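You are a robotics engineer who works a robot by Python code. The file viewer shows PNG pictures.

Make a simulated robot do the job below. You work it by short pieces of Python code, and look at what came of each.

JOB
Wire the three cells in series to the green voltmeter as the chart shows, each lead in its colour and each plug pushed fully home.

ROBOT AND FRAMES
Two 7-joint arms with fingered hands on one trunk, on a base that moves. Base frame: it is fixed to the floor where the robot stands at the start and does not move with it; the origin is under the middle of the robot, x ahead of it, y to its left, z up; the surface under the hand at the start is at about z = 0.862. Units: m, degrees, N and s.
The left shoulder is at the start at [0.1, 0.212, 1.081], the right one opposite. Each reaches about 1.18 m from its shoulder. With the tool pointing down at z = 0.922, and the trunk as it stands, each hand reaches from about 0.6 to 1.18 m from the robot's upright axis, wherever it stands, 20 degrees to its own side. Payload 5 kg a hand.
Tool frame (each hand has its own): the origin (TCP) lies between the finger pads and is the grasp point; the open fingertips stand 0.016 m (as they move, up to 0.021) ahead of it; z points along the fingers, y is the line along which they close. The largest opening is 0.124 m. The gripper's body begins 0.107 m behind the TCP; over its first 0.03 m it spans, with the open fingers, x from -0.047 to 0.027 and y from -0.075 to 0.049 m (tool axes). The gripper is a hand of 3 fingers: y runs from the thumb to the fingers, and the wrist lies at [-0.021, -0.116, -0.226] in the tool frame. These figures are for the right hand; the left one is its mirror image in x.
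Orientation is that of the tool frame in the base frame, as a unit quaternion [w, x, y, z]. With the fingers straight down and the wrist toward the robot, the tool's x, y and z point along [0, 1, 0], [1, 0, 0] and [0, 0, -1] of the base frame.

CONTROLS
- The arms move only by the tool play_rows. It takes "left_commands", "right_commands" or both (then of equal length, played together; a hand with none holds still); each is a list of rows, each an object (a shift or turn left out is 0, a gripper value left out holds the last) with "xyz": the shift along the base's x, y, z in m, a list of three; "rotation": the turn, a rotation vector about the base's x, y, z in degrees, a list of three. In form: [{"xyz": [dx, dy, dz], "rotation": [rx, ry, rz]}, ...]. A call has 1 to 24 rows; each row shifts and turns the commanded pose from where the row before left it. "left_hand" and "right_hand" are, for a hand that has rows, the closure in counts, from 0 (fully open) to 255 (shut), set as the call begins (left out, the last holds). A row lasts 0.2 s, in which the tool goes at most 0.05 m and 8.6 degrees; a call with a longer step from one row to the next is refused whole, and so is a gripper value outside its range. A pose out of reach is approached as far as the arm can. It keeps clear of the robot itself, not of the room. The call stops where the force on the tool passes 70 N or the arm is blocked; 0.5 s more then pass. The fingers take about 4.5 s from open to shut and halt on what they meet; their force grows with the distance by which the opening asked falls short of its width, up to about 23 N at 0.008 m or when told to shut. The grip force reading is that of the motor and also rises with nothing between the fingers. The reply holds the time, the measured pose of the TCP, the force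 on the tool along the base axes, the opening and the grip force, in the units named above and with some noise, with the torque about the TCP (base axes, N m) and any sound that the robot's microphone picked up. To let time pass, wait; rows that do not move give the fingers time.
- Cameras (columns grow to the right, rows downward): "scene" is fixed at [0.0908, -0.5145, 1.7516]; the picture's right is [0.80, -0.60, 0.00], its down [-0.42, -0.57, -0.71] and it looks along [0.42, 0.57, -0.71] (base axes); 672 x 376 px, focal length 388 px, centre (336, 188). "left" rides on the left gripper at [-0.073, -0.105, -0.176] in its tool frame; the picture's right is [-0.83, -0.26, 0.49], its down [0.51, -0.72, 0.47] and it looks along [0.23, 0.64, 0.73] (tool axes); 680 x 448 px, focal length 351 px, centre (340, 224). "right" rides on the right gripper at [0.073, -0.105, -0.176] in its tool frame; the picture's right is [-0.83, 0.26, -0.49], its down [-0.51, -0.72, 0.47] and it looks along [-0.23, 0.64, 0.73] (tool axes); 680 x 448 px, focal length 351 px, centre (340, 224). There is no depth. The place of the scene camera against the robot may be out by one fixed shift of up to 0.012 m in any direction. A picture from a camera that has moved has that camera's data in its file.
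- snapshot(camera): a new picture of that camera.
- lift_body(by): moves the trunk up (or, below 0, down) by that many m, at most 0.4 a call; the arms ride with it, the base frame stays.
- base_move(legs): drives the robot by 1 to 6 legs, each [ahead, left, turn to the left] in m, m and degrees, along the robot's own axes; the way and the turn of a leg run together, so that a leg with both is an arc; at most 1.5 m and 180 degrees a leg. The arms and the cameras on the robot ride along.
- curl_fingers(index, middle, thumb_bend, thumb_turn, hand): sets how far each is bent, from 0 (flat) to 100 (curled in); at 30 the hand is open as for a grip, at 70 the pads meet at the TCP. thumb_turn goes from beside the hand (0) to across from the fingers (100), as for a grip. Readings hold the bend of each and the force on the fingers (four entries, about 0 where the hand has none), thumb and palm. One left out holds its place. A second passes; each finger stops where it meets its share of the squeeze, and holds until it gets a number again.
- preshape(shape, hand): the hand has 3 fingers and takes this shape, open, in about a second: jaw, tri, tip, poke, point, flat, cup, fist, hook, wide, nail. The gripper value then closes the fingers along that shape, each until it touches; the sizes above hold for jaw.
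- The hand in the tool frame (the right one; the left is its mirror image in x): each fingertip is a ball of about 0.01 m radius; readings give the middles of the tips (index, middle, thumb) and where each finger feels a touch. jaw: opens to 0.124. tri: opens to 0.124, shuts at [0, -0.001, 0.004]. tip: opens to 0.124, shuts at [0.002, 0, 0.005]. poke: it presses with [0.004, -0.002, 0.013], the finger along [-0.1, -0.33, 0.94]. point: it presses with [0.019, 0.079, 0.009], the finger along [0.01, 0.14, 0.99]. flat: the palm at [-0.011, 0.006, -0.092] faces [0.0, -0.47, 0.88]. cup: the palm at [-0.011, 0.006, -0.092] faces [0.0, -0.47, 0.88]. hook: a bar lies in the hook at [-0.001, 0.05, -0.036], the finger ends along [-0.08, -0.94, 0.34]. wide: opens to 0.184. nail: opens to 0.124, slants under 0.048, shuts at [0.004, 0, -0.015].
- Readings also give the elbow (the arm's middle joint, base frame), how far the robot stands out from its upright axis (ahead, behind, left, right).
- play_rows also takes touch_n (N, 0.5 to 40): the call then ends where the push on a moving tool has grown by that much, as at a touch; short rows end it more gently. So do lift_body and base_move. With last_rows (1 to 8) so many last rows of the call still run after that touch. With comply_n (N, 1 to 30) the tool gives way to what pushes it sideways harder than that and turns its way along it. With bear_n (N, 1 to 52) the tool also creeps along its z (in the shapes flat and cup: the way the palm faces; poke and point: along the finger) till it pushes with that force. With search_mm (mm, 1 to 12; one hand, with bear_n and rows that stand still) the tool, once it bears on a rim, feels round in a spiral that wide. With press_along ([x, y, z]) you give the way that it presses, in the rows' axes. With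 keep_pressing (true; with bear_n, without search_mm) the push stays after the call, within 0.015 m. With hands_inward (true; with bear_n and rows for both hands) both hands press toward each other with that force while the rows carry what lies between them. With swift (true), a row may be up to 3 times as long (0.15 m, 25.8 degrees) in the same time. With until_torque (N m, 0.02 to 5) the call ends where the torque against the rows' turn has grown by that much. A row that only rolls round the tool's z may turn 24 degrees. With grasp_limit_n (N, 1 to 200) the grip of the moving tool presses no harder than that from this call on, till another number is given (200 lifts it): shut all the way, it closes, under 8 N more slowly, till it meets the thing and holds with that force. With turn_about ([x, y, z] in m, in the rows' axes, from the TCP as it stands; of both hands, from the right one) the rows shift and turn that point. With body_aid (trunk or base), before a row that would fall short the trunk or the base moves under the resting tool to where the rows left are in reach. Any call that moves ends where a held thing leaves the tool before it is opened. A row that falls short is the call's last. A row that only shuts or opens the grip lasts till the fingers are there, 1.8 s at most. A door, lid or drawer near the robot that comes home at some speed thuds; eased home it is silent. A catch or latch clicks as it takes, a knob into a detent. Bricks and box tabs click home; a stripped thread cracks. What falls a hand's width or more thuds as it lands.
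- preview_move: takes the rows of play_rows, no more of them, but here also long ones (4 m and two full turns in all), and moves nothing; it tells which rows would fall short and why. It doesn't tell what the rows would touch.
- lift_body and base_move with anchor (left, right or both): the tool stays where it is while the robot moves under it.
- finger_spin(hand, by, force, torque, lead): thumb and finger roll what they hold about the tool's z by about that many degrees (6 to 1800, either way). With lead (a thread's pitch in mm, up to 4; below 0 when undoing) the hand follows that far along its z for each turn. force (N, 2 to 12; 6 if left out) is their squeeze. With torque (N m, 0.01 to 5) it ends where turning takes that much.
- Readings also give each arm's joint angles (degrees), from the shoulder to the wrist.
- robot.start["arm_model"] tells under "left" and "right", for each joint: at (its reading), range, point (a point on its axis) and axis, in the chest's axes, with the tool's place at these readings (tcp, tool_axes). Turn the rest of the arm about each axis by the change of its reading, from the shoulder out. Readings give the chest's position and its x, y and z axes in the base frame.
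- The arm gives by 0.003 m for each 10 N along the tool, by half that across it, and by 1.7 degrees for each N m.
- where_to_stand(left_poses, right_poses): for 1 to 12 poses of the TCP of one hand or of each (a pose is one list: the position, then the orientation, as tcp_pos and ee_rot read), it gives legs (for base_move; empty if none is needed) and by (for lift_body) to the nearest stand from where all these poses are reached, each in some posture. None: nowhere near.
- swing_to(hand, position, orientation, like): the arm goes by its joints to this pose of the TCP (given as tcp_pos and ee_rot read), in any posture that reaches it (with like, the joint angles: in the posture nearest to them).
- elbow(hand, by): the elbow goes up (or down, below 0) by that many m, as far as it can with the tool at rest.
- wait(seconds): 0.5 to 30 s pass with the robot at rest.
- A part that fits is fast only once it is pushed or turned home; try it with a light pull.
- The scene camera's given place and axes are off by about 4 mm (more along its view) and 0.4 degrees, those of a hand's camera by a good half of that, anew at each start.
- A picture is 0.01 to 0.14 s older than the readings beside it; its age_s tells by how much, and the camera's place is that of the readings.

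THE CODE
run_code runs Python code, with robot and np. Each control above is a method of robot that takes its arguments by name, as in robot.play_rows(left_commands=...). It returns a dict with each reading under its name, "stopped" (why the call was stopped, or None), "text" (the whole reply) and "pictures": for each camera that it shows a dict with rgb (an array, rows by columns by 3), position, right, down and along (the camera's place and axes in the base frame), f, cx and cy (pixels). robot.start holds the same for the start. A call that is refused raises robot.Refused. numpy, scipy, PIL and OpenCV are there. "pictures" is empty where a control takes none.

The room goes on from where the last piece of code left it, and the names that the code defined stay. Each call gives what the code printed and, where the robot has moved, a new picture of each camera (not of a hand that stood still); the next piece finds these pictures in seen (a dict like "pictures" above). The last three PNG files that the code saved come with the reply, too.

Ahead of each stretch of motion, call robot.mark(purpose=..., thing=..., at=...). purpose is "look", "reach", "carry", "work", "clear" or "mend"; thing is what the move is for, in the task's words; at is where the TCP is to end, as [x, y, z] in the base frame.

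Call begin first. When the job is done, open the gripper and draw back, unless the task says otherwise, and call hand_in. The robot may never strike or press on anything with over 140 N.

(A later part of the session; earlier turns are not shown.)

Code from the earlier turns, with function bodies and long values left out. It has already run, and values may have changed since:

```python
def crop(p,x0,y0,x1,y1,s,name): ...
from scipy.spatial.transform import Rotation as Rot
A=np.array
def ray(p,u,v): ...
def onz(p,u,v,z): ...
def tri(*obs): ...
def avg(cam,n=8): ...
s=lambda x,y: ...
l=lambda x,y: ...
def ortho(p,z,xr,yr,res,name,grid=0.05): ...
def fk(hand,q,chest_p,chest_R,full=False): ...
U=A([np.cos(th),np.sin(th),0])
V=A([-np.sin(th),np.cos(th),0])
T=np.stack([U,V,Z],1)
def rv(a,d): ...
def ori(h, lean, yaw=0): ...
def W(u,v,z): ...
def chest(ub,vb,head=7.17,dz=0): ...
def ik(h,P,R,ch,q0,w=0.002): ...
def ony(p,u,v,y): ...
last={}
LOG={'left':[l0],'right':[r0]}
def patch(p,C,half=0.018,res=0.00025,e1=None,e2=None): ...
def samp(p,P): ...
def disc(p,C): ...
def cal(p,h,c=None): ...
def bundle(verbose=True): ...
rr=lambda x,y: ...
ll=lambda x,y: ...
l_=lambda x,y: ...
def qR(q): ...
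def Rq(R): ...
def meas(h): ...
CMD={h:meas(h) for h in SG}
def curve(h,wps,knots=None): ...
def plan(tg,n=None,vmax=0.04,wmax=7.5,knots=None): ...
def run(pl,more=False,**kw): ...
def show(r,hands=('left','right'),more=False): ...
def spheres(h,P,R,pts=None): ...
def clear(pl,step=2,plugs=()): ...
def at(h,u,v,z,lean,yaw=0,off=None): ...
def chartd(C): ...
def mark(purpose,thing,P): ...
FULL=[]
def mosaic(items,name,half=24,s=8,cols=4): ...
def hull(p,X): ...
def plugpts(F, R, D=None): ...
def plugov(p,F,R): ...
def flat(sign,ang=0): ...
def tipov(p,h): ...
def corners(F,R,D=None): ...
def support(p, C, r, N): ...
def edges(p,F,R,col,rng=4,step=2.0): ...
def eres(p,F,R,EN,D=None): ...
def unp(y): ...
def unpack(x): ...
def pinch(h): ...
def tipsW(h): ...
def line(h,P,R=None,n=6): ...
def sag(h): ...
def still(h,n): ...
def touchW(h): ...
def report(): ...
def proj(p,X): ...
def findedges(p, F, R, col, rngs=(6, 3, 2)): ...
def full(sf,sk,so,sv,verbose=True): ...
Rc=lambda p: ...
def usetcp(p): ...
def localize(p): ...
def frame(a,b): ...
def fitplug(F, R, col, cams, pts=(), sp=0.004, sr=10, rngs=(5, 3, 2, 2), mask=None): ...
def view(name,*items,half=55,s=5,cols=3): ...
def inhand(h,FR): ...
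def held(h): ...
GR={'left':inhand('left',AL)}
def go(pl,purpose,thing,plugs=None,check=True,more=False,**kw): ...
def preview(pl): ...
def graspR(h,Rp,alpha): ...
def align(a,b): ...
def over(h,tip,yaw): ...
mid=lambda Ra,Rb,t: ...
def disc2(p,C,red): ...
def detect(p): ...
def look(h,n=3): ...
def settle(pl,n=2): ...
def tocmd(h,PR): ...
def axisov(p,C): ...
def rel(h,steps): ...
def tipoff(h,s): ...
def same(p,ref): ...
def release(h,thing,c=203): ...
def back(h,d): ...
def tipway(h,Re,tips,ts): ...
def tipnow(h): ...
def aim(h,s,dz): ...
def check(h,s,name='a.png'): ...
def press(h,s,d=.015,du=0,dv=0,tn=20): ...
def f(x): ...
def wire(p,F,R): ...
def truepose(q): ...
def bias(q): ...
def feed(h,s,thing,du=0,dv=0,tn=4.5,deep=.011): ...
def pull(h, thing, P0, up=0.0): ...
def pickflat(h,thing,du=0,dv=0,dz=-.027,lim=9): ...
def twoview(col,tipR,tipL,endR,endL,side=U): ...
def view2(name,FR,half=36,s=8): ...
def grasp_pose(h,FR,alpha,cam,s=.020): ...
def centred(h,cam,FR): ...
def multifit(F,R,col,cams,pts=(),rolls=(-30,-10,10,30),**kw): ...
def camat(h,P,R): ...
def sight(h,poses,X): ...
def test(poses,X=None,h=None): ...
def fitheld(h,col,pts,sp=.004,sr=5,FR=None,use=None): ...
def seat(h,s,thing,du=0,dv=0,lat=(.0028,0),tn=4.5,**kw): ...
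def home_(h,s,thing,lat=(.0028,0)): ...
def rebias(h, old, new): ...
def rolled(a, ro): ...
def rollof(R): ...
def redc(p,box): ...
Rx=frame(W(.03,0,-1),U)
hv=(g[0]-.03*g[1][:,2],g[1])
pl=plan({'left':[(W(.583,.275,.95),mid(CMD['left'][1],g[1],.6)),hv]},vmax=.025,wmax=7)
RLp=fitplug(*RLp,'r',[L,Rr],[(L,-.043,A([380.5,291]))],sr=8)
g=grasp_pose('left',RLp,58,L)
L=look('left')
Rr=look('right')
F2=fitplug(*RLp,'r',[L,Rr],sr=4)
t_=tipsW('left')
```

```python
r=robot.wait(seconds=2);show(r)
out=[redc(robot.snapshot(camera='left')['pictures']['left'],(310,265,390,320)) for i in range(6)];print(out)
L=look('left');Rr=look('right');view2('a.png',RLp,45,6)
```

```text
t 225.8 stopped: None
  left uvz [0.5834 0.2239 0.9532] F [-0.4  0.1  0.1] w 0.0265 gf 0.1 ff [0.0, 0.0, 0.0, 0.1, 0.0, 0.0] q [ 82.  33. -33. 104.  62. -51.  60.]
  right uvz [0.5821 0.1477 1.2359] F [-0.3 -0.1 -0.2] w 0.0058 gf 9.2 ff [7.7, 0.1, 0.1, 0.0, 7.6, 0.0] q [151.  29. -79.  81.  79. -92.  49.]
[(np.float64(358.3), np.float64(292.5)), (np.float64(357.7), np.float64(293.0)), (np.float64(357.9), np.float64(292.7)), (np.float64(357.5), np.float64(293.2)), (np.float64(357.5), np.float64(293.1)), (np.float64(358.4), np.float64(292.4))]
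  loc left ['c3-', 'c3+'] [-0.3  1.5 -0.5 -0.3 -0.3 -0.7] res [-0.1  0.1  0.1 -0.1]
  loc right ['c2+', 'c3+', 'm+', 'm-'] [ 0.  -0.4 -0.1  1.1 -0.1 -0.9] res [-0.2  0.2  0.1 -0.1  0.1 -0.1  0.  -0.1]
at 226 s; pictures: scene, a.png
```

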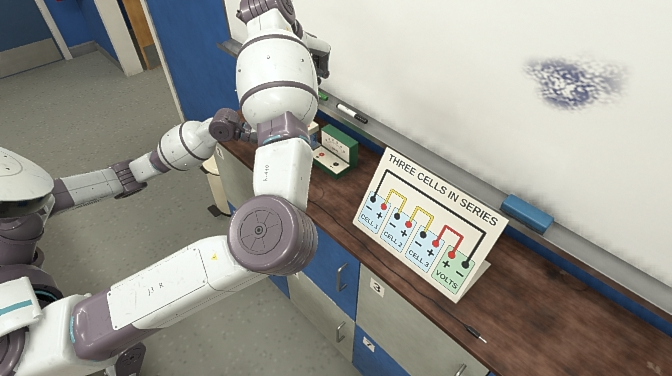

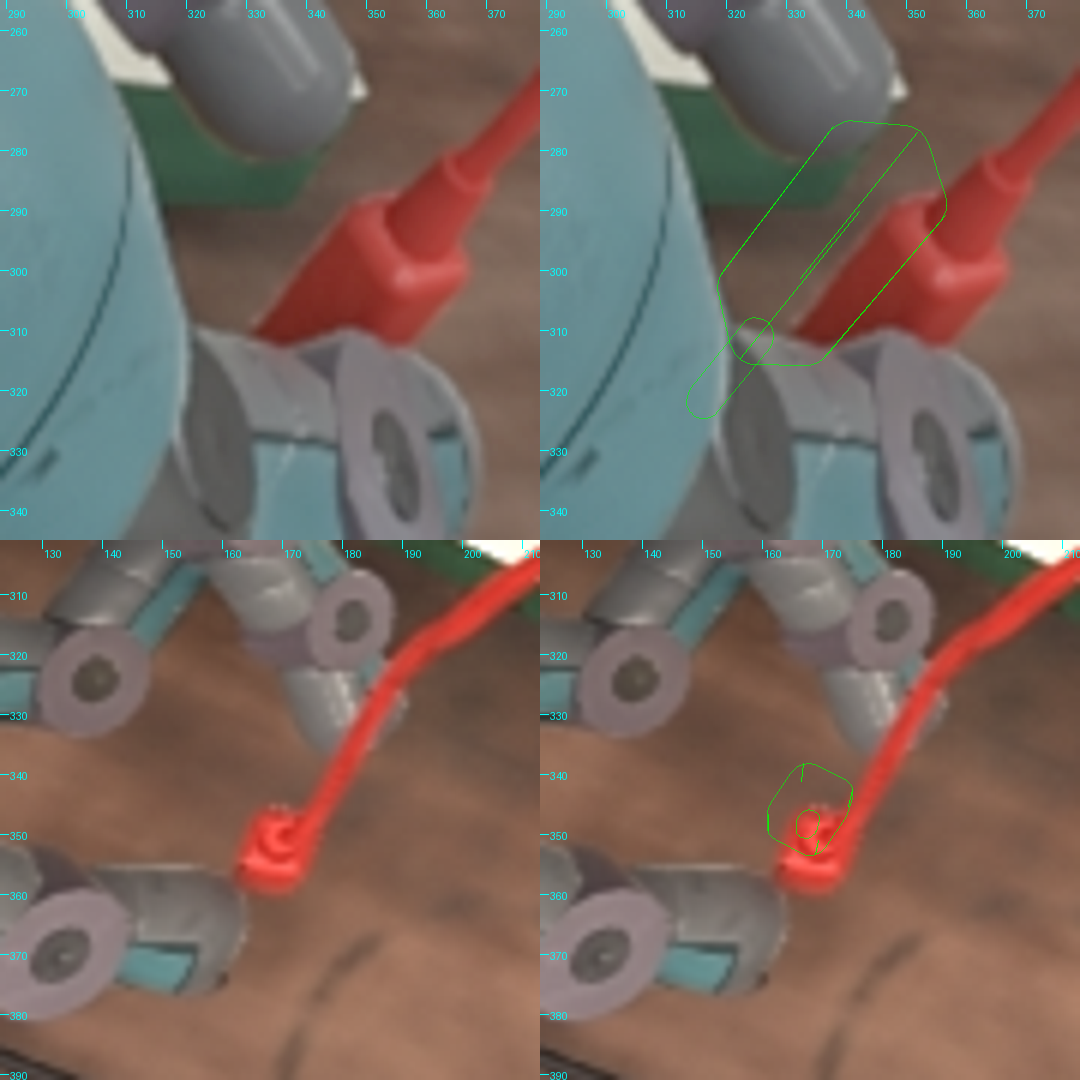

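```python
Xe,e=tri((L,367,283),(Rr,169.8,350));print(Xe@T,e)
F2=fitplug(Xe+.043*RLp[1][:,0],RLp[1],'r',[L,Rr],[(L,-.043,A([367,283])),(Rr,-.043,A([169.8,350]))],sr=8);view2('a.png',F2,45,6);centred('left',L,F2)
t_=tipsW('left');print([proj(Rr,W(*t_[i])+bias(L)).round(1) for i in (0,2)],proj(Rr,F2[0]-.02*F2[1][:,0]).round(1),bias(L)@T)
g=grasp_pose('left',F2,58,L);print((g[0]-CMD['left'][0])@T,np.degrees(Rot.from_matrix(g[1]@CMD['left'][1].T).as_rotvec()@T))
mosaic([(p,(322,297),[]) for p in (LOG['right'][-9],LOG['right'][-5],Rr)],'b.png',35,6,3)
```

```text
[0.5753 0.2151 0.9714] [array([-1. , -1.1]), array([0. , 0.8])]
  plug mid [0.5776 0.2133 0.945 ] tip [0.5821 0.2118 0.9113] axis [ 0.132 -0.043 -0.99 ] side [ 0.99 -0.04  0.13] n [33, 21] sd [0.6 0.7 0.5 4.6 2.1 1.5]
  tips in plug frame mm [[-21.4, 27.4, -6.0], [-20.8, -18.7, -8.6]]
[array([179.5, 329.2]), array([151.6, 366.3])] [169.4 353.9] [-0.0016  0.0006 -0.0013]
[-0.0048 -0.0071 -0.0018] [-0.0286 -0.4313  0.2567]
at 226 s; pictures: a.png, b.png
```

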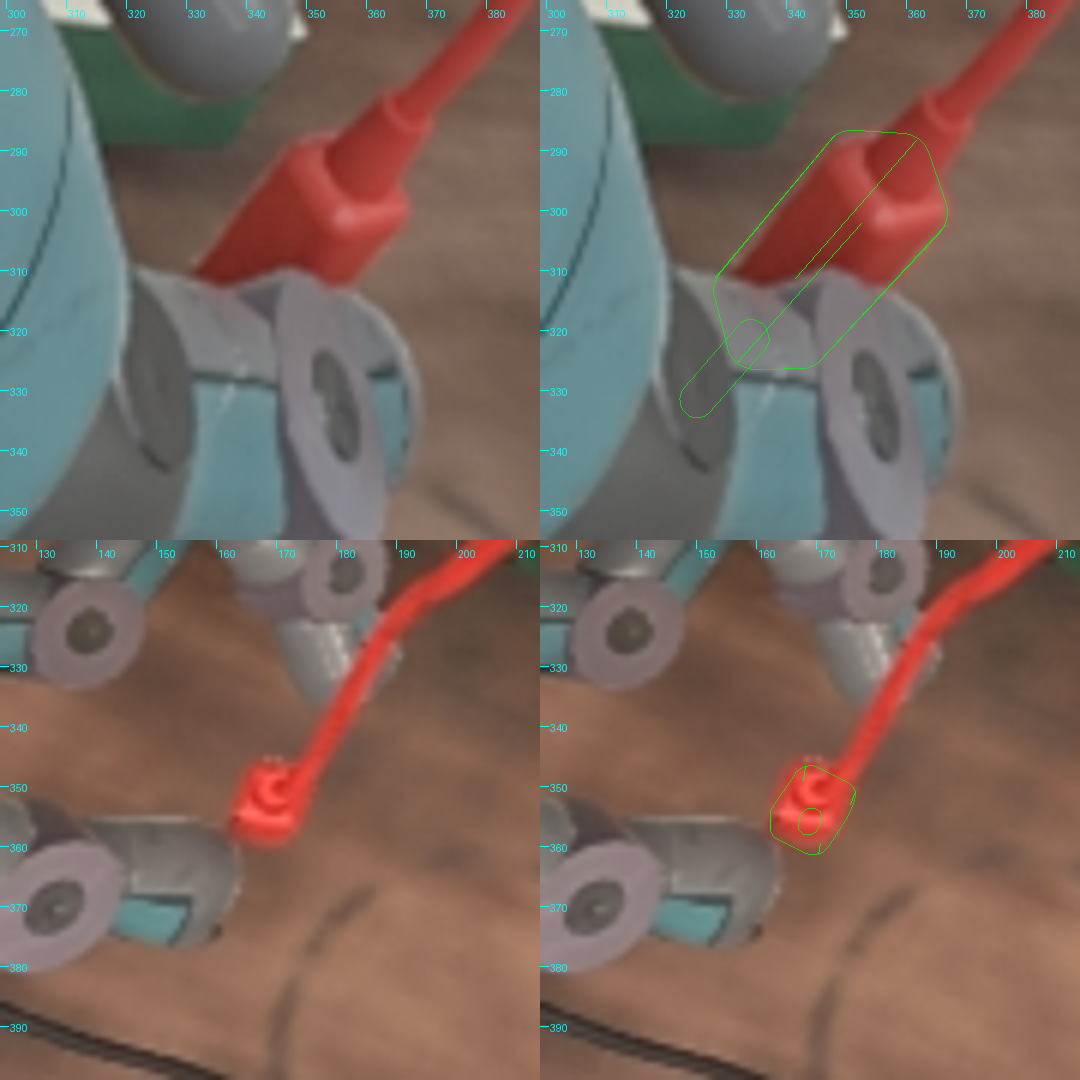

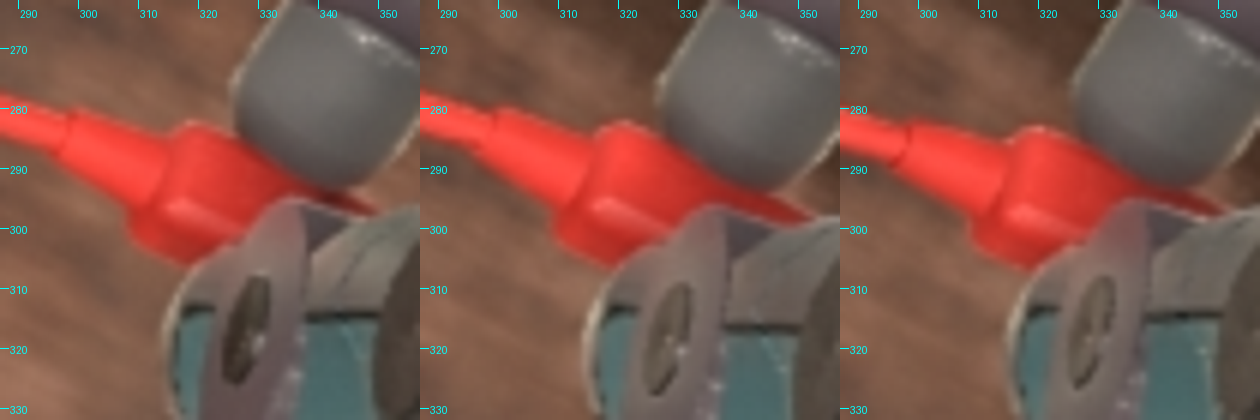

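```python
RLp=F2
r=go(settle({'left':line('left',g[0],None,3)},1),'reach','red lead',check=False)
L=look('left',2);Rr=look('right',2);F2=fitplug(*RLp,'r',[L,Rr],sr=3);centred('left',L,F2)
Pt,Rt=truepose(L);tt=((Pt+A(last['left_fingertips'])[[0,2]]@Rt.T)-F2[0])@F2[1]*1e3
view2('b.png',F2,45,5)
if abs(tt[:,2].mean()+.8)<2 and np.linalg.norm(F2[0]-RLp[0])<.002:
    RLp=F2;r=run({'left':still('left',3)},True,left_hand=255,grasp_limit_n=13);print(last.get('left_touch'))
    GR['left']=inhand('left',RLp);L=look('left');Rr=look('right');view2('a.png',RLp,45,6)
```

```text
t 226.9 stopped: None
  left uvz [0.5793 0.2185 0.9502] F [-0.2 -0.2 -0.3] w 0.0265 gf 0.0 ff [0.0, 0.0, 0.0, 0.0, 0.0, 0.1] q [ 82.  32. -34. 105.  61. -51.  61.]
  * left joints allow a turn about the tool's z of [200.0, -130.0]
  err left [0.4 0.9 1.1] [0.04 0.05 0.11]
  loc left ['c3-', 'c3+'] [-0.7  0.8  0.3 -0.2 -0.1 -0.7] res [ 0.   0.2 -0.1 -0.2]
  loc right ['c2+', 'c3+', 'm+', 'm-'] [ 0.1 -0.4 -0.1  1.1 -0.1 -1. ] res [-0.2  0.2  0.1 -0.1  0.1 -0.1  0.  -0.1]
  plug mid [0.5794 0.2142 0.9447] tip [0.5846 0.2122 0.9112] axis [ 0.153 -0.059 -0.986] side [ 0.99 -0.04  0.16] n [44, 20] sd [0.4 0.5 0.7 2.8 2.1 1.3]
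  tips in plug frame mm [[-18.0, 23.5, 1.1], [-18.5, -22.6, -1.6]]
at 228 s; pictures: scene, left, b.png
```

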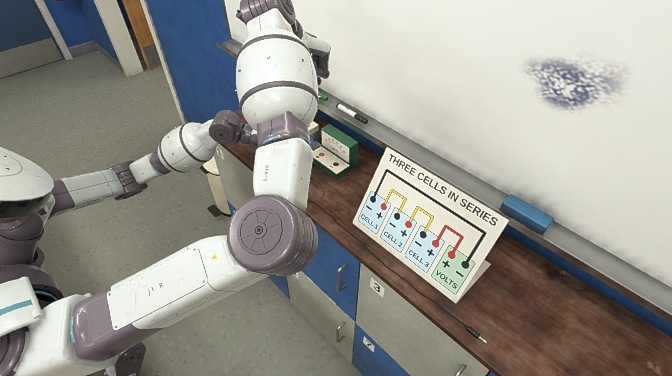

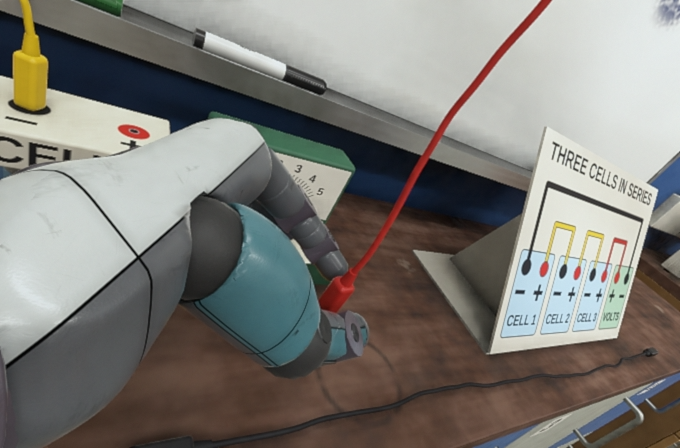

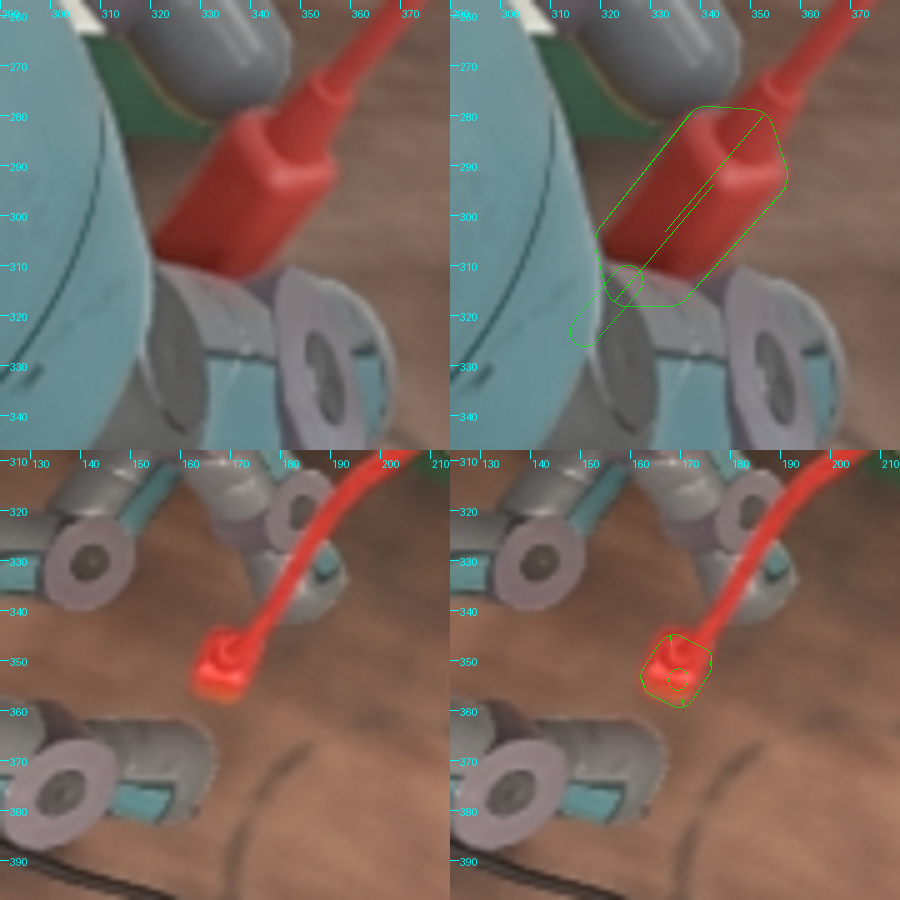

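```python
L=look('left',2);Rr=look('right',2);F2=fitplug(*F2,'r',[L,Rr],sr=3);centred('left',L,F2)
Pt,Rt=truepose(L);tt=((Pt+A(last['left_fingertips'])[[0,2]]@Rt.T)-F2[0])@F2[1]*1e3
if abs(tt[:,2].mean()+.8)<2.2:
    RLp=F2;r=run({'left':still('left',3)},True,left_hand=255,grasp_limit_n=13);print(last.get('left_touch'))
    GR['left']=inhand('left',RLp);L=look('left');Rr=look('right')
view2('a.png',F2,45,6)
```

```text
loc left ['c3-', 'c3+'] [-0.8  0.8  0.3 -0.2 -0.1 -0.7] res [ 0.   0.2 -0.1 -0.2]
  loc right ['c2+', 'c3+', 'm+', 'm-'] [ 0.1 -0.4 -0.1  1.1 -0.1 -1. ] res [-0.2  0.2  0.1 -0.1  0.1 -0.1  0.  -0.1]
  plug mid [0.582  0.2159 0.9448] tip [0.5873 0.2141 0.9112] axis [ 0.157 -0.051 -0.986] side [ 0.99 -0.04  0.16] n [48, 21] sd [0.3 0.2 0.4 2.4 1.  0.9]
  tips in plug frame mm [[-18.2, 21.1, 2.8], [-18.8, -25.0, 0.1]]
at 228 s; pictures: a.png
```

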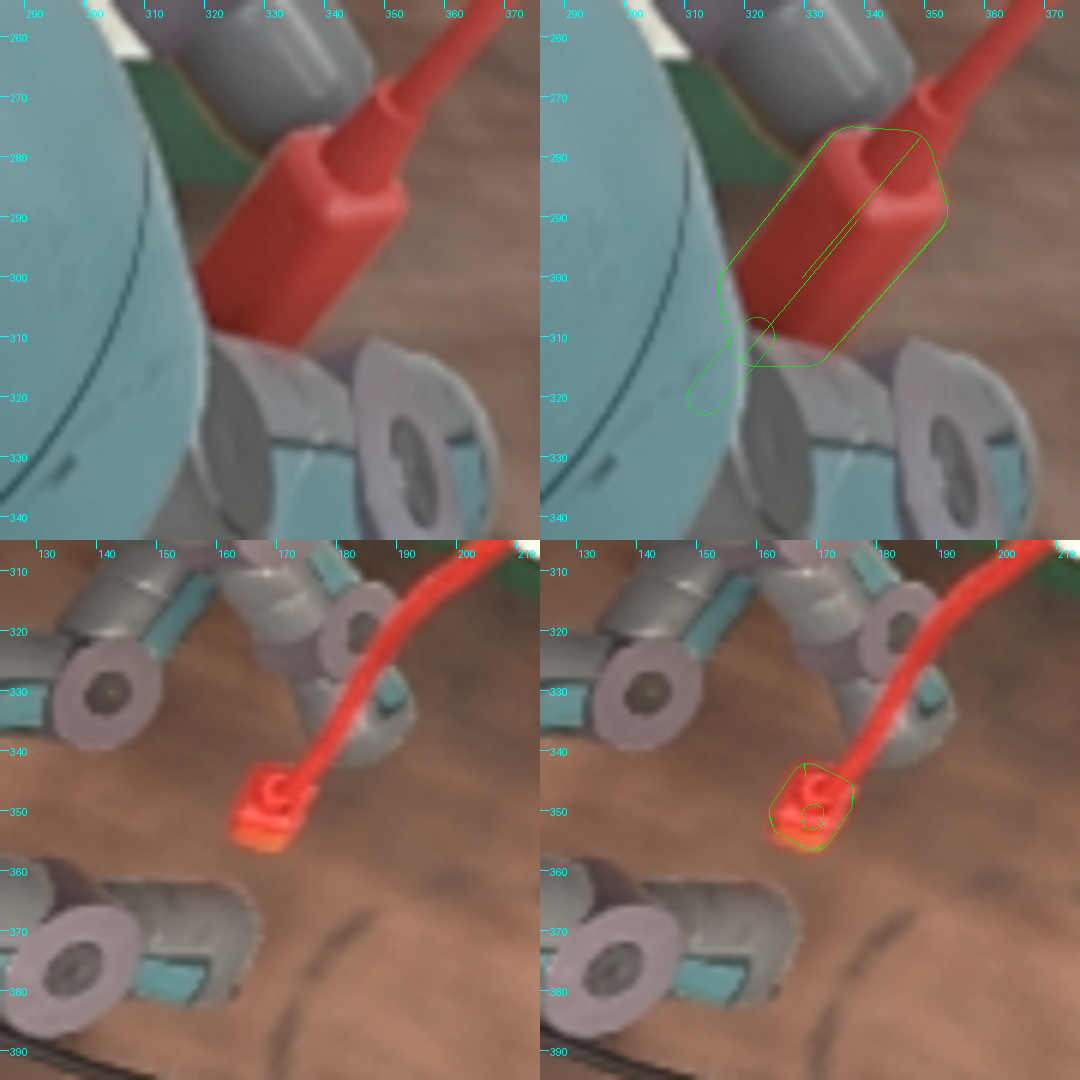

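```python
import time
def redm(p):
    im=p['rgb'][235:330,300:400].astype(float);m=(im[...,0]>1.9*im[...,1])&(im[...,0]>90)
    row=m[10:20];return round(np.nonzero(row)[1].mean()+300,1)
print('ref',redm(L))
for k in range(4):
    r=robot.wait(seconds=.6);out=[redm(robot.snapshot(camera='left')['pictures']['left']) for i in range(4)];print(r['time'],out)
```

```text
ref 370.8
228.6 [np.float64(371.0), np.float64(370.8), np.float64(370.9), np.float64(370.8)]
229.2 [np.float64(371.2), np.float64(370.8), np.float64(370.8), np.float64(370.8)]
229.8 [np.float64(370.8), np.float64(370.7), np.float64(370.7), np.float64(370.6)]
230.4 [np.float64(371.1), np.float64(370.4), np.float64(370.5), np.float64(370.4)]
at 231 s; pictures: scene
```

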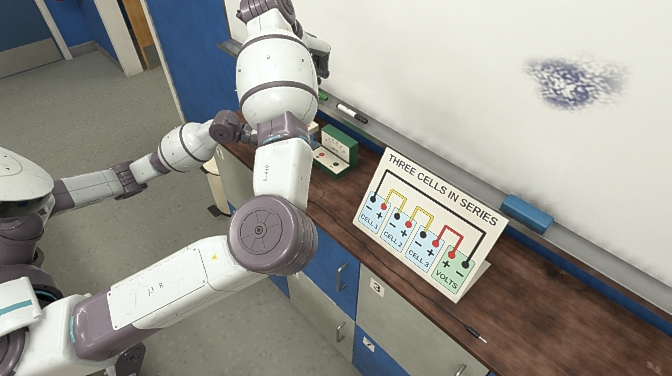

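```python
mark('reach','red lead',meas('left')[0]+W(.002,.0016,.0012))
r=run({'left':rel('left',[(.002,.0016,.0012),(0,0,0),(0,0,0),(0,0,0),(0,0,0)])},True,left_hand=255,grasp_limit_n=13);print(last.get('left_touch'))
RLp=F2;GR['left']=inhand('left',RLp);L=look('left');Rr=look('right');show(r,more=True)
view2('a.png',F2,45,6)
```

```text
t 232.2 stopped: None
  left uvz [0.5809 0.2203 0.9511] F [-0.3  0.5  0.2] w 0.012 gf 13.6 ff [8.2, 0.0, 0.0, 0.0, 8.2, 0.0] q [ 83.  33. -34. 105.  62. -50.  61.]
    bend [68.0, 94.0, 66.0, 100.0] tips [[-0.0028, 0.0123, 0.0037], [0.0132, -0.0047, -0.0595], [0.0001, -0.0153, 0.0033]]
  * left joints allow a turn about the tool's z of [200.0, -130.0]
  err left [0.1 1.2 0.8] [0.04 0.05 0.11]
[[-0.0034, 0.0046, 0.0042], None, [0.0001, -0.0064, 0.0026]]
  loc left ['c3-', 'c3+'] [-0.5  0.5  0.3 -0.  -0.  -0.6] res [ 0.   0.2 -0.  -0.2]
  loc right ['c2+', 'c3+', 'm+', 'm-'] [-0.  -0.4 -0.   1.1 -0.1 -1. ] res [-0.2  0.2  0.1 -0.1  0.1 -0.1  0.  -0.1]
t 232.2 stopped: None
  left uvz [0.5809 0.2203 0.9511] F [-0.3  0.5  0.2] w 0.012 gf 13.6 ff [8.2, 0.0, 0.0, 0.0, 8.2, 0.0] q [ 83.  33. -34. 105.  62. -50.  61.]
    bend [68.0, 94.0, 66.0, 100.0] tips [[-0.0028, 0.0123, 0.0037], [0.0132, -0.0047, -0.0595], [0.0001, -0.0153, 0.0033]]
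  right uvz [0.5821 0.1477 1.236 ] F [-0.   0.4 -0.6] w 0.0054 gf 9.0 ff [8.0, 0.0, 0.0, 0.1, 7.5, 0.0] q [151.  29. -79.  81.  79. -92.  48.]
    bend [66.0, 100.0, 69.0, 100.0] tips [[0.0027, 0.0127, 0.0054], [-0.0134, -0.0036, -0.0707], [0.0007, -0.0132, 0.0042]]
  * left joints allow a turn about the tool's z of [200.0, -130.0]
at 233 s; pictures: scene, left, a.png
```

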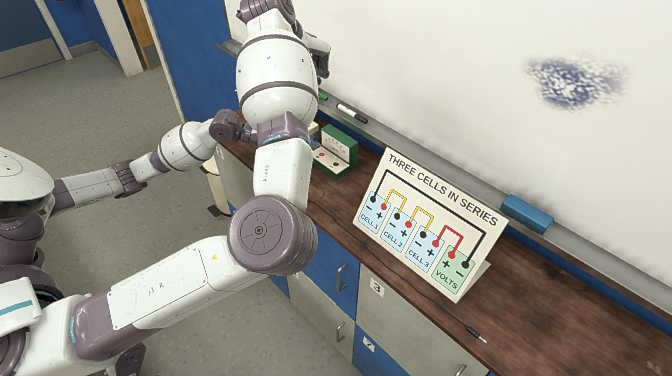

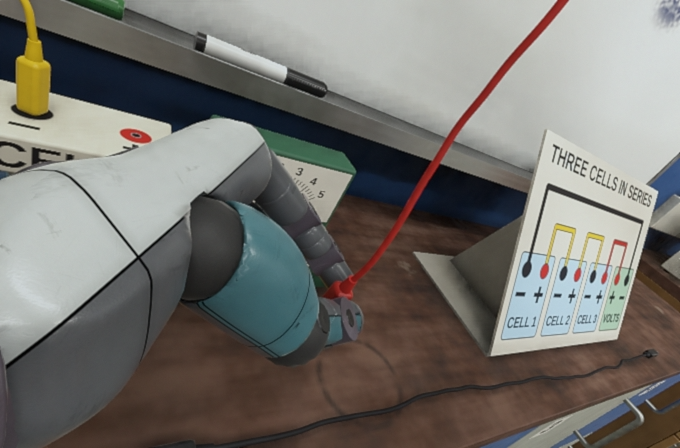

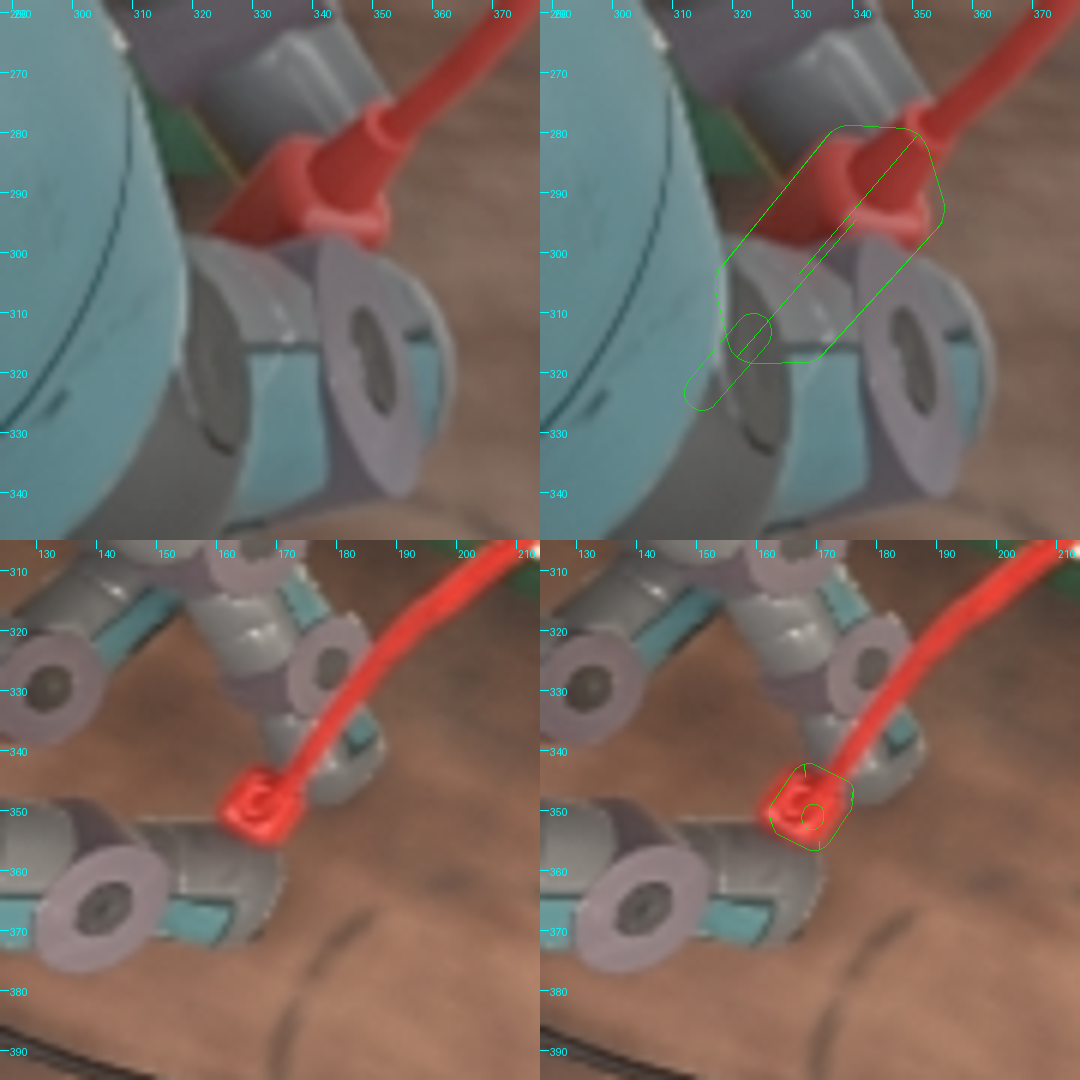

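```python
FL=fitheld('left','r',[(L,-.043,A([352.5,278.5])),(Rr,-.043,A([167.5,347.7]))],sr=8)
FRh=held('right');mosaic([(Rr,(318,295),[]),(Rr,(318,295),plugov(Rr,*FRh))],'b.png',35,6,2)
def byend(h,E,R):
    F,Rp=GR[h];return E-R@(F-.043*Rp[:,0]),R
def endof(h,PR=None):
    P,R=PR or meas(h);F,Rp=GR[h];return P+R@(F-.043*Rp[:,0])
EL0,ER0=endof('left',CMD['left']),endof('right',CMD['right']);print(EL0@T,ER0@T,np.linalg.norm(EL0-ER0))
RLe=ori('left',30,0);RRe=ori('right',40,0)
EL1=W(.60,.318,1.09);ER1=W(.60,.185,.906)
d0=(ER0-EL0)@T;d1=(ER1-EL1)@T;th0,th1=np.arctan2(d0[2],-d0[1]),np.arctan2(d1[2],-d1[1])
wl=[];wr=[];ks=[.2,.4,.6,.8,1.]
for k,c in zip(ks,[.238,.222,.218,.22,np.linalg.norm(d1)]):
    El=EL0+(EL1-EL0)*k;El+=V*((EL1-EL0)@V)*(min(1,k*1.7)-k);th=th0+(th1-th0)*k
    Er=El+W(d0[0]*(1-k),-c*np.cos(th),c*np.sin(th))
    wl.append(byend('left',El,mid(CMD['left'][1],RLe,k)));wr.append(byend('right',Er,mid(CMD['right'][1],RRe,min(1,k*1.25))));print((wl[-1][0]@T).round(3),(wr[-1][0]@T).round(3))
pl=plan({'right':wr,'left':wl},vmax=.035,knots={'left':ks,'right':ks});clear(pl,plugs=FULL);print(preview(pl)['text'][:200])
test({'left':wl[-1],'right':wr[-1]},ER1+W(0,-.03,-.025),'left')
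```

```text
axis [ 0.181 -0.072 -0.981] [24, 20]
  tips in plug frame mm [[-22.7, 12.9, 1.8], [-22.2, -14.8, 0.4]]
[0.5768 0.2178 0.9691] [0.5839 0.1754 1.2266] 0.2610611167872456
[0.585 0.255 0.975] [0.586 0.083 1.193]
[0.589 0.291 0.999] [0.589 0.059 1.12 ]
[0.593 0.325 1.024] [0.593 0.071 1.038]
[0.598 0.327 1.049] [0.596 0.094 0.958]
[0.602 0.329 1.074] [0.599 0.157 0.898]
  clr hh 0.208 th cam 17
  clr ('right', 'chart') 0.032 palm 12
  clr ('right', 'table') 0.022 th 17
  clr ('right', 'deck') 0.036 idx 17
  q {'right': [99.0, 43.0, -55.0, 99.0, 68.0, -56.0, 60.0], 'left': [121.0, 44.0, -60.0, 97.0, 74.0, -73.0, 62.0]}
17 rows; ['every row is in reach']
every row is in reach
left fingertips at the last pose, as now bent (base frame): [[0.568, 0.397, 1.073], [0.545, 0.444, 1.126], [0.541, 0.397, 1.073]]
right fingertips at the last pose, as now bent (
  clr ('right', 'table') 0.022 th 0
  clr ('right', 'deck') 0.036 idx 0
  clr hh 0.208 th cam 0
  q {'left': [113.0, 40.0, -48.0, 97.0, 68.0, -80.0, 60.0], 'right': [104.0, 45.0, -62.0, 99.0, 70.0, -52.0, 62.0]}
  sight [494. 349.] dist 0.44 el 60 az -62 (np.float64(0.0032), 'right', 'th')
at 233 s; pictures: scene, b.png
```

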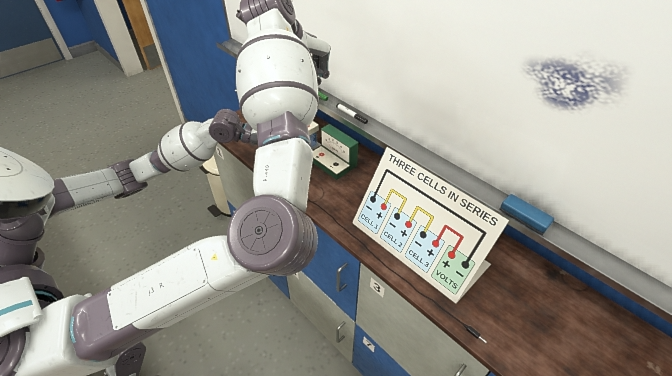

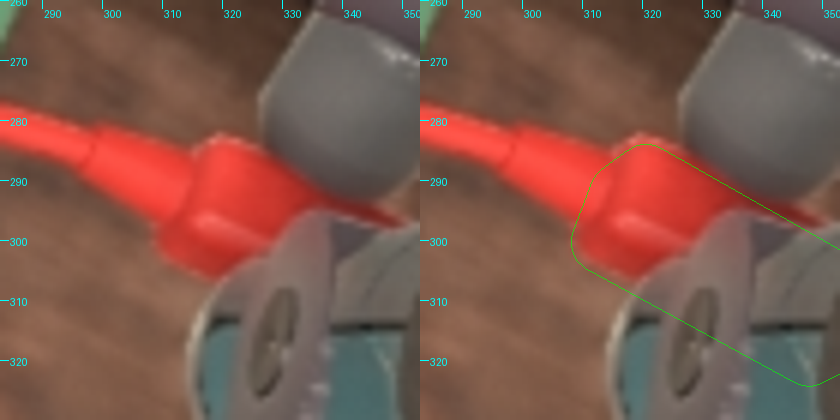

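```python
EL1=W(.60,.318,1.098);ER1=W(.60,.181,.906)
d1=(ER1-EL1)@T;th1=np.arctan2(d1[2],-d1[1]);wl=[];wr=[]
for k,c in zip(ks,[.24,.225,.22,.222,np.linalg.norm(d1)]):
    El=EL0+(EL1-EL0)*k;El+=V*((EL1-EL0)@V)*(min(1,k*1.7)-k);th=th0+(th1-th0)*k
    Er=El+W(d0[0]*(1-k),-c*np.cos(th),c*np.sin(th))
    wl.append(byend('left',El,mid(CMD['left'][1],RLe,k)));wr.append(byend('right',Er,mid(CMD['right'][1],RRe,min(1,k*1.25))))
pl=plan({'right':wr,'left':wl},vmax=.032,knots={'left':ks,'right':ks})
r=go(settle(pl,2),'carry','red lead',more=True)
L=look('left');Rr=look('right');view2('a.png',held('right'),45,6);print(tipnow('right')@T)
```

```text
clr hh 0.211 th cam 18
  clr ('right', 'chart') 0.035 palm 14
  clr ('right', 'table') 0.022 th 18
  clr ('right', 'deck') 0.036 idx 20
  q {'right': [99.0, 43.0, -55.0, 99.0, 68.0, -56.0, 60.0], 'left': [121.0, 44.0, -60.0, 97.0, 74.0, -73.0, 62.0]}
20 rows; ['every row is in reach']
t 236.9 stopped: None
  right uvz [0.5983 0.1539 0.8954] F [0.2 0.5 0.4] w 0.0054 gf 9.5 ff [7.9, 0.0, 0.0, 0.0, 7.5, 0.0] q [114.  48. -76.  99.  75. -44.  64.]
    bend [66.0, 100.0, 69.0, 100.0] tips [[0.0027, 0.0127, 0.0054], [-0.0134, -0.0036, -0.0707], [-0.0002, -0.0138, 0.004]]
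  left uvz [0.6024 0.328  1.0841] F [ 0.1 -0.5  0.5] w 0.0106 gf 12.9 ff [10.3, 0.0, 0.0, 0.0, 10.2, 0.0] q [110.  36. -41.  97.  65. -85.  58.]
    bend [68.0, 100.0, 66.0, 100.0] tips [[-0.0031, 0.0124, 0.0051], [0.0131, -0.0029, -0.0708], [-0.0008, -0.0146, 0.004]]
  * left joints allow a turn about the tool's z of [150.0, -150.0]
  err right [-0.8  1.1 -3.1] [ 0.03 -0.02  0.24]
  err left [ 0.8 -1.   1.9] [-0.06 -0.05  0.15]
  loc left ['m+', 'm-'] [-0.5 -0.4  0.2  0.3 -0.5  0.1] res [-0.  -0.1 -0.   0. ]
  loc right ['c3+', 'm+', 'm-'] [ 1.3  0.  -0.3  0.   0.6 -0.5] res [-0.1  0.1  0.  -0.   0.1 -0.1]
[0.5992 0.136  0.8631]
at 237 s; pictures: scene, right, left, a.png
```

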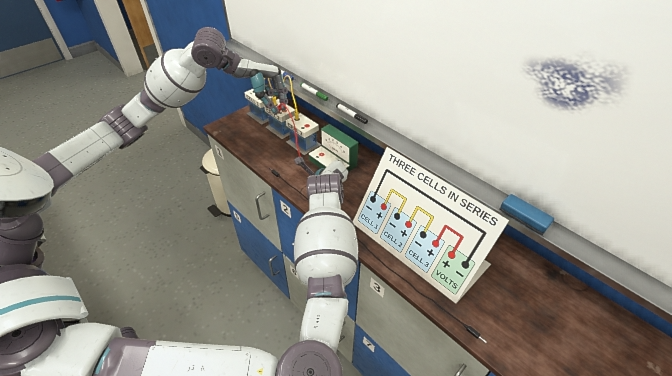

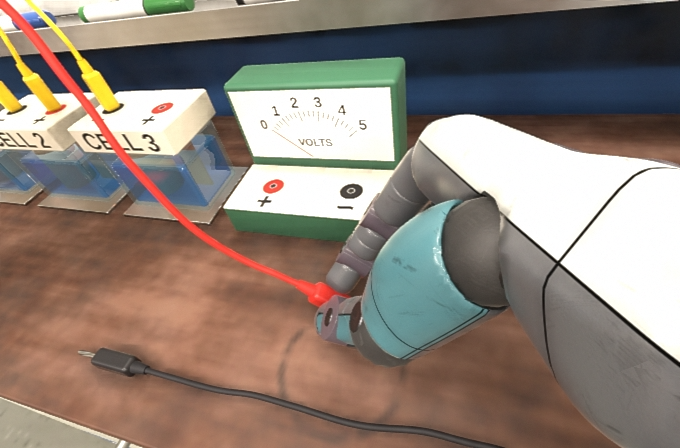

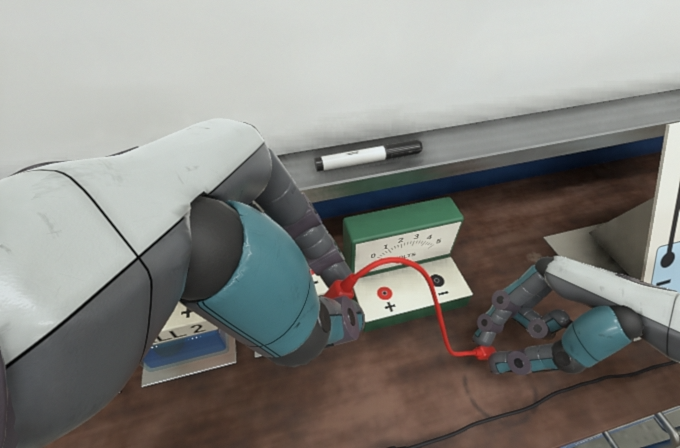

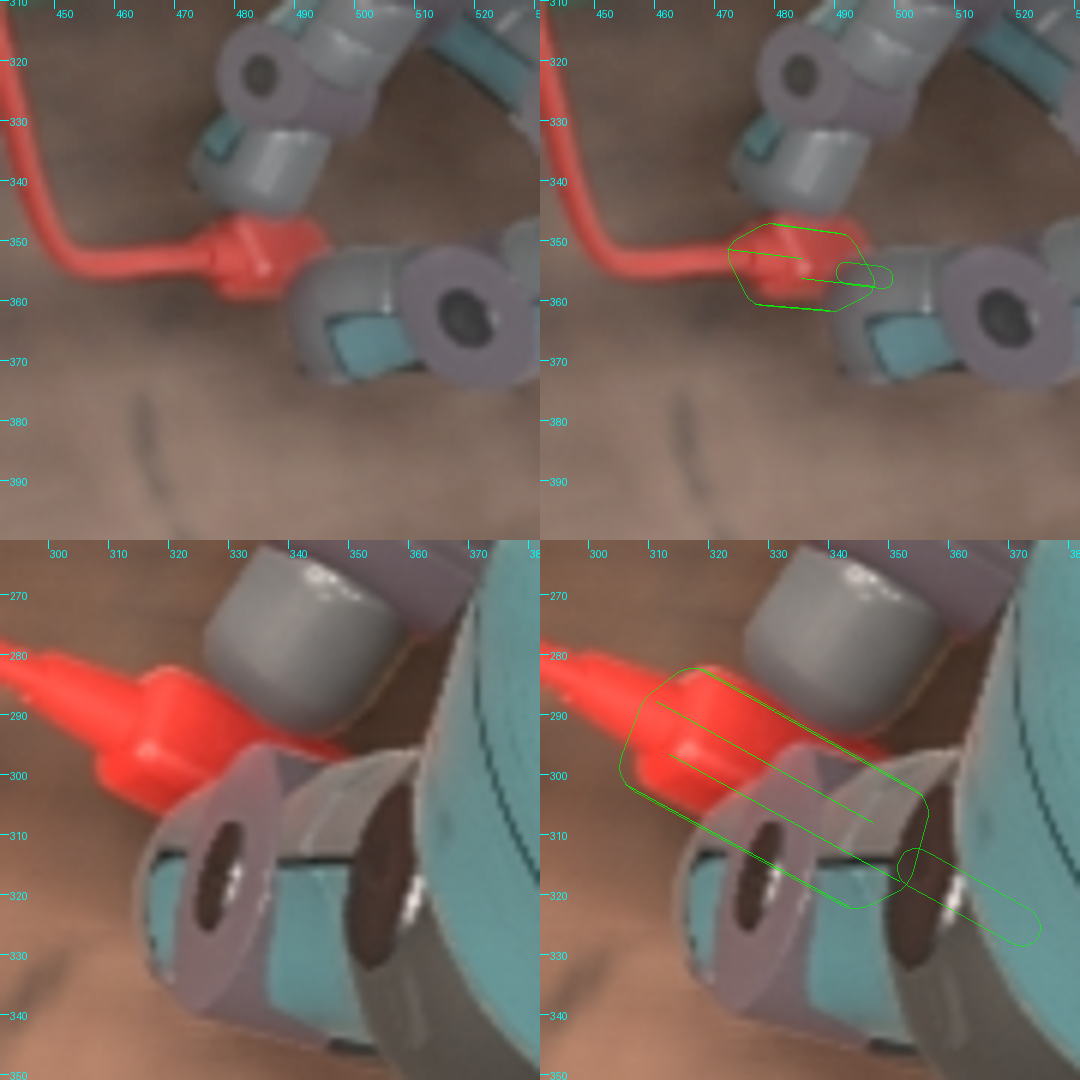

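```python
F0=held('right');mark('reach','red lead',meas('right')[0]);r=run({'right':still('right',3)},True,right_hand=200)
L=look('left');Rr=look('right');view2('a.png',F0,45,6)
```

```text
t 238.9 stopped: None
  right uvz [0.5984 0.1538 0.8956] F [-0.8  0.4  0.2] w 0.028 gf 0.1 ff [0.0, 0.1, 0.0, 0.0, 0.0, 0.1] q [114.  48. -76.  99.  75. -44.  64.]
    bend [61.0, 94.0, 62.0, 100.0] tips [[0.0029, 0.0229, 0.0052], [-0.0124, -0.0038, -0.0579], [-0.0003, -0.0252, 0.0044]]
  err right [-0.7  1.  -2.9] [ 0.03 -0.02  0.24]
  loc left ['m+'] [-0.5 -0.4  0.1  0.3 -0.5  0. ] res [-0. -0.]
  loc right ['c3+', 'm+', 'm-'] [ 1.3  0.1 -0.3 -0.   0.6 -0.5] res [-0.1  0.1  0.  -0.   0.1 -0.1]
at 239 s; pictures: scene, right, a.png
```

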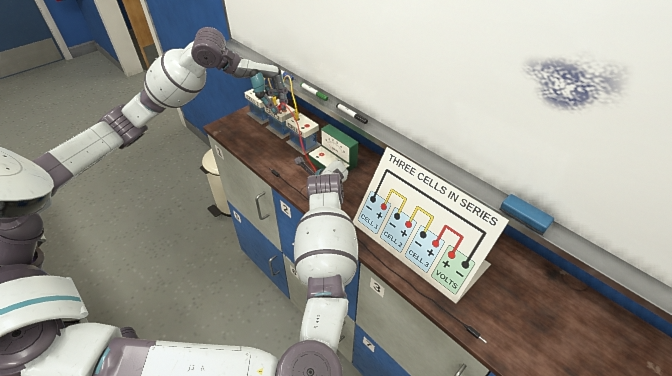

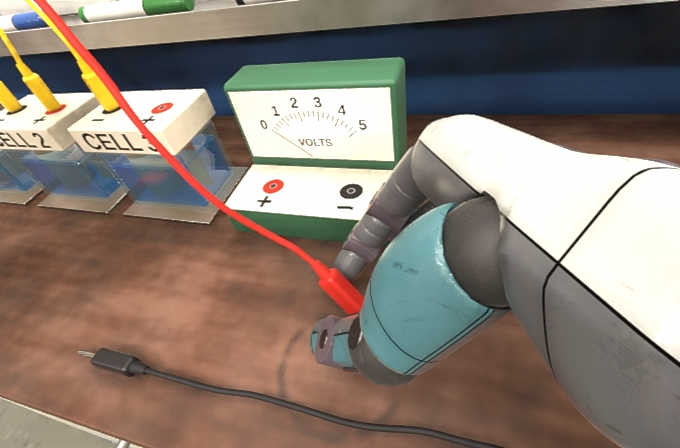

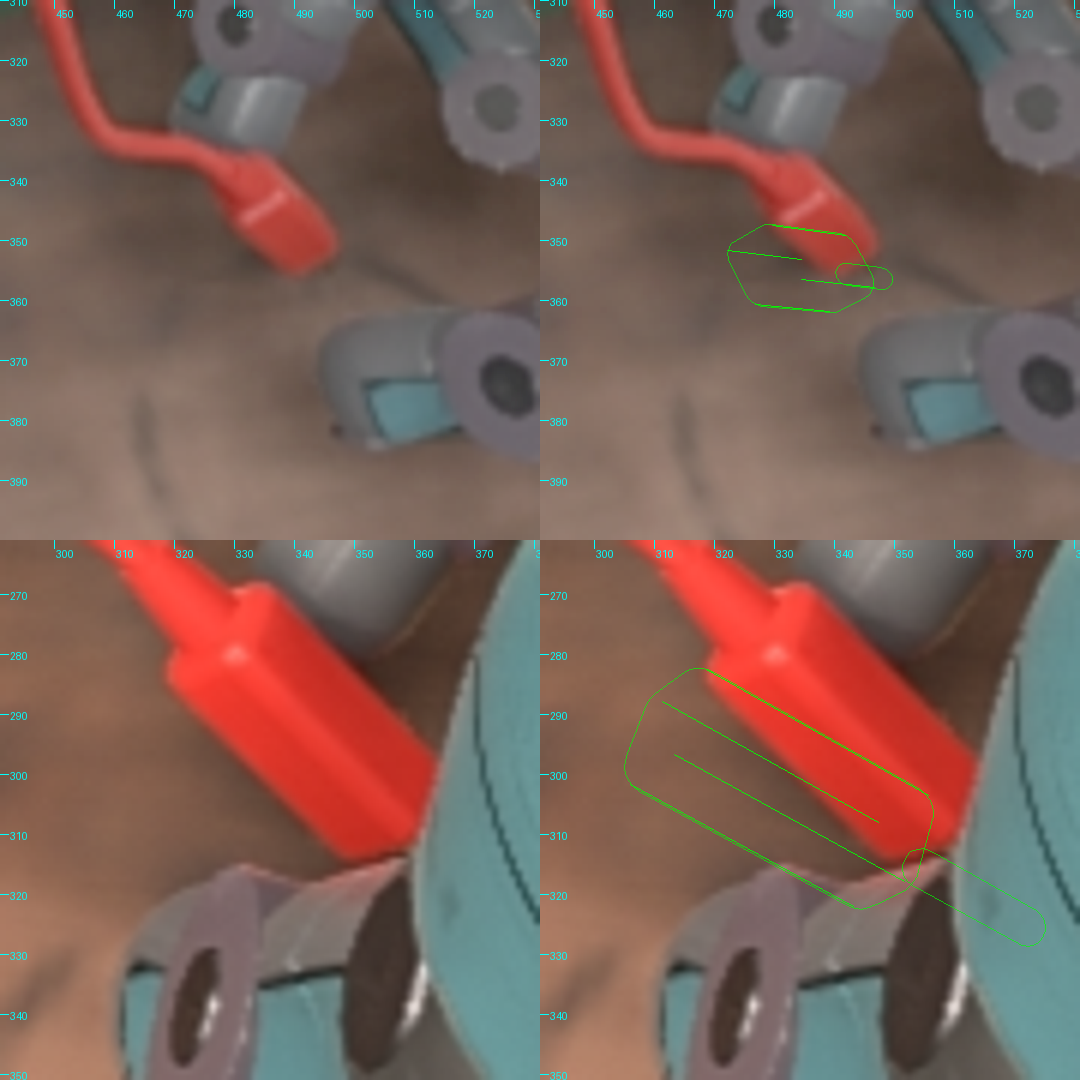

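```python
L=look('left');Rr=look('right');mosaic([(L,(482,342),[]),(Rr,(335,285),[])],'b.png',36,8,2)
Xe,e=tri((L,477.5,338),(Rr,314.5,263));print(Xe@T,e)
Rx=frame(W(.598,.135,.861)-Xe,U)
RRp=multifit(Xe+.043*Rx[:,0],Rx,'r',[L,Rr],[(L,-.043,A([477.5,338])),(Rr,-.043,A([314.5,263]))],sr=15);print(rollof(RRp[1]));view2('a.png',RRp,45,6);centred('right',Rr,RRp)
```

```text
loc left ['m+'] [-0.5 -0.4  0.1  0.3 -0.5  0. ] res [-0. -0.]
  loc right ['c3+', 'm+', 'm-'] [ 1.3  0.1 -0.3 -0.   0.6 -0.5] res [-0.1  0.1  0.  -0.   0.1 -0.1]
[0.6109 0.1715 0.9091] [array([-0. ,  0.2]), array([ 0.2, -0.3])]
  plug mid [0.6062 0.1559 0.8889] tip [0.6019 0.1371 0.8609] axis [-0.125 -0.553 -0.824] side [ 0.98  0.05 -0.19] n [28, 63] sd [0.2 0.1 0.3 3.  0.6 0.8]
    score 71.7
  plug mid [0.6062 0.1559 0.8888] tip [0.602  0.1374 0.8607] axis [-0.124 -0.547 -0.828] side [ 0.99 -0.01 -0.14] n [29, 63] sd [0.2 0.1 0.3 3.1 0.7 0.7]
    score 73.5
  plug mid [0.6062 0.156  0.8888] tip [0.602  0.1373 0.8607] axis [-0.124 -0.549 -0.827] side [ 0.99 -0.05 -0.12] n [30, 63] sd [0.2 0.1 0.3 3.1 0.7 0.6]
    score 73.6
  plug mid [0.6062 0.156  0.8888] tip [0.6021 0.1372 0.8607] axis [-0.12  -0.55  -0.826] side [ 0.99 -0.04 -0.12] n [29, 63] sd [0.2 0.1 0.3 2.7 0.7 0.3]
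    score 75.2
-11.930394796346114
  tips in plug frame mm [[-23.1, 14.3, 2.5], [-14.3, -33.1, 3.0]]
at 239 s; pictures: b.png, a.png
```

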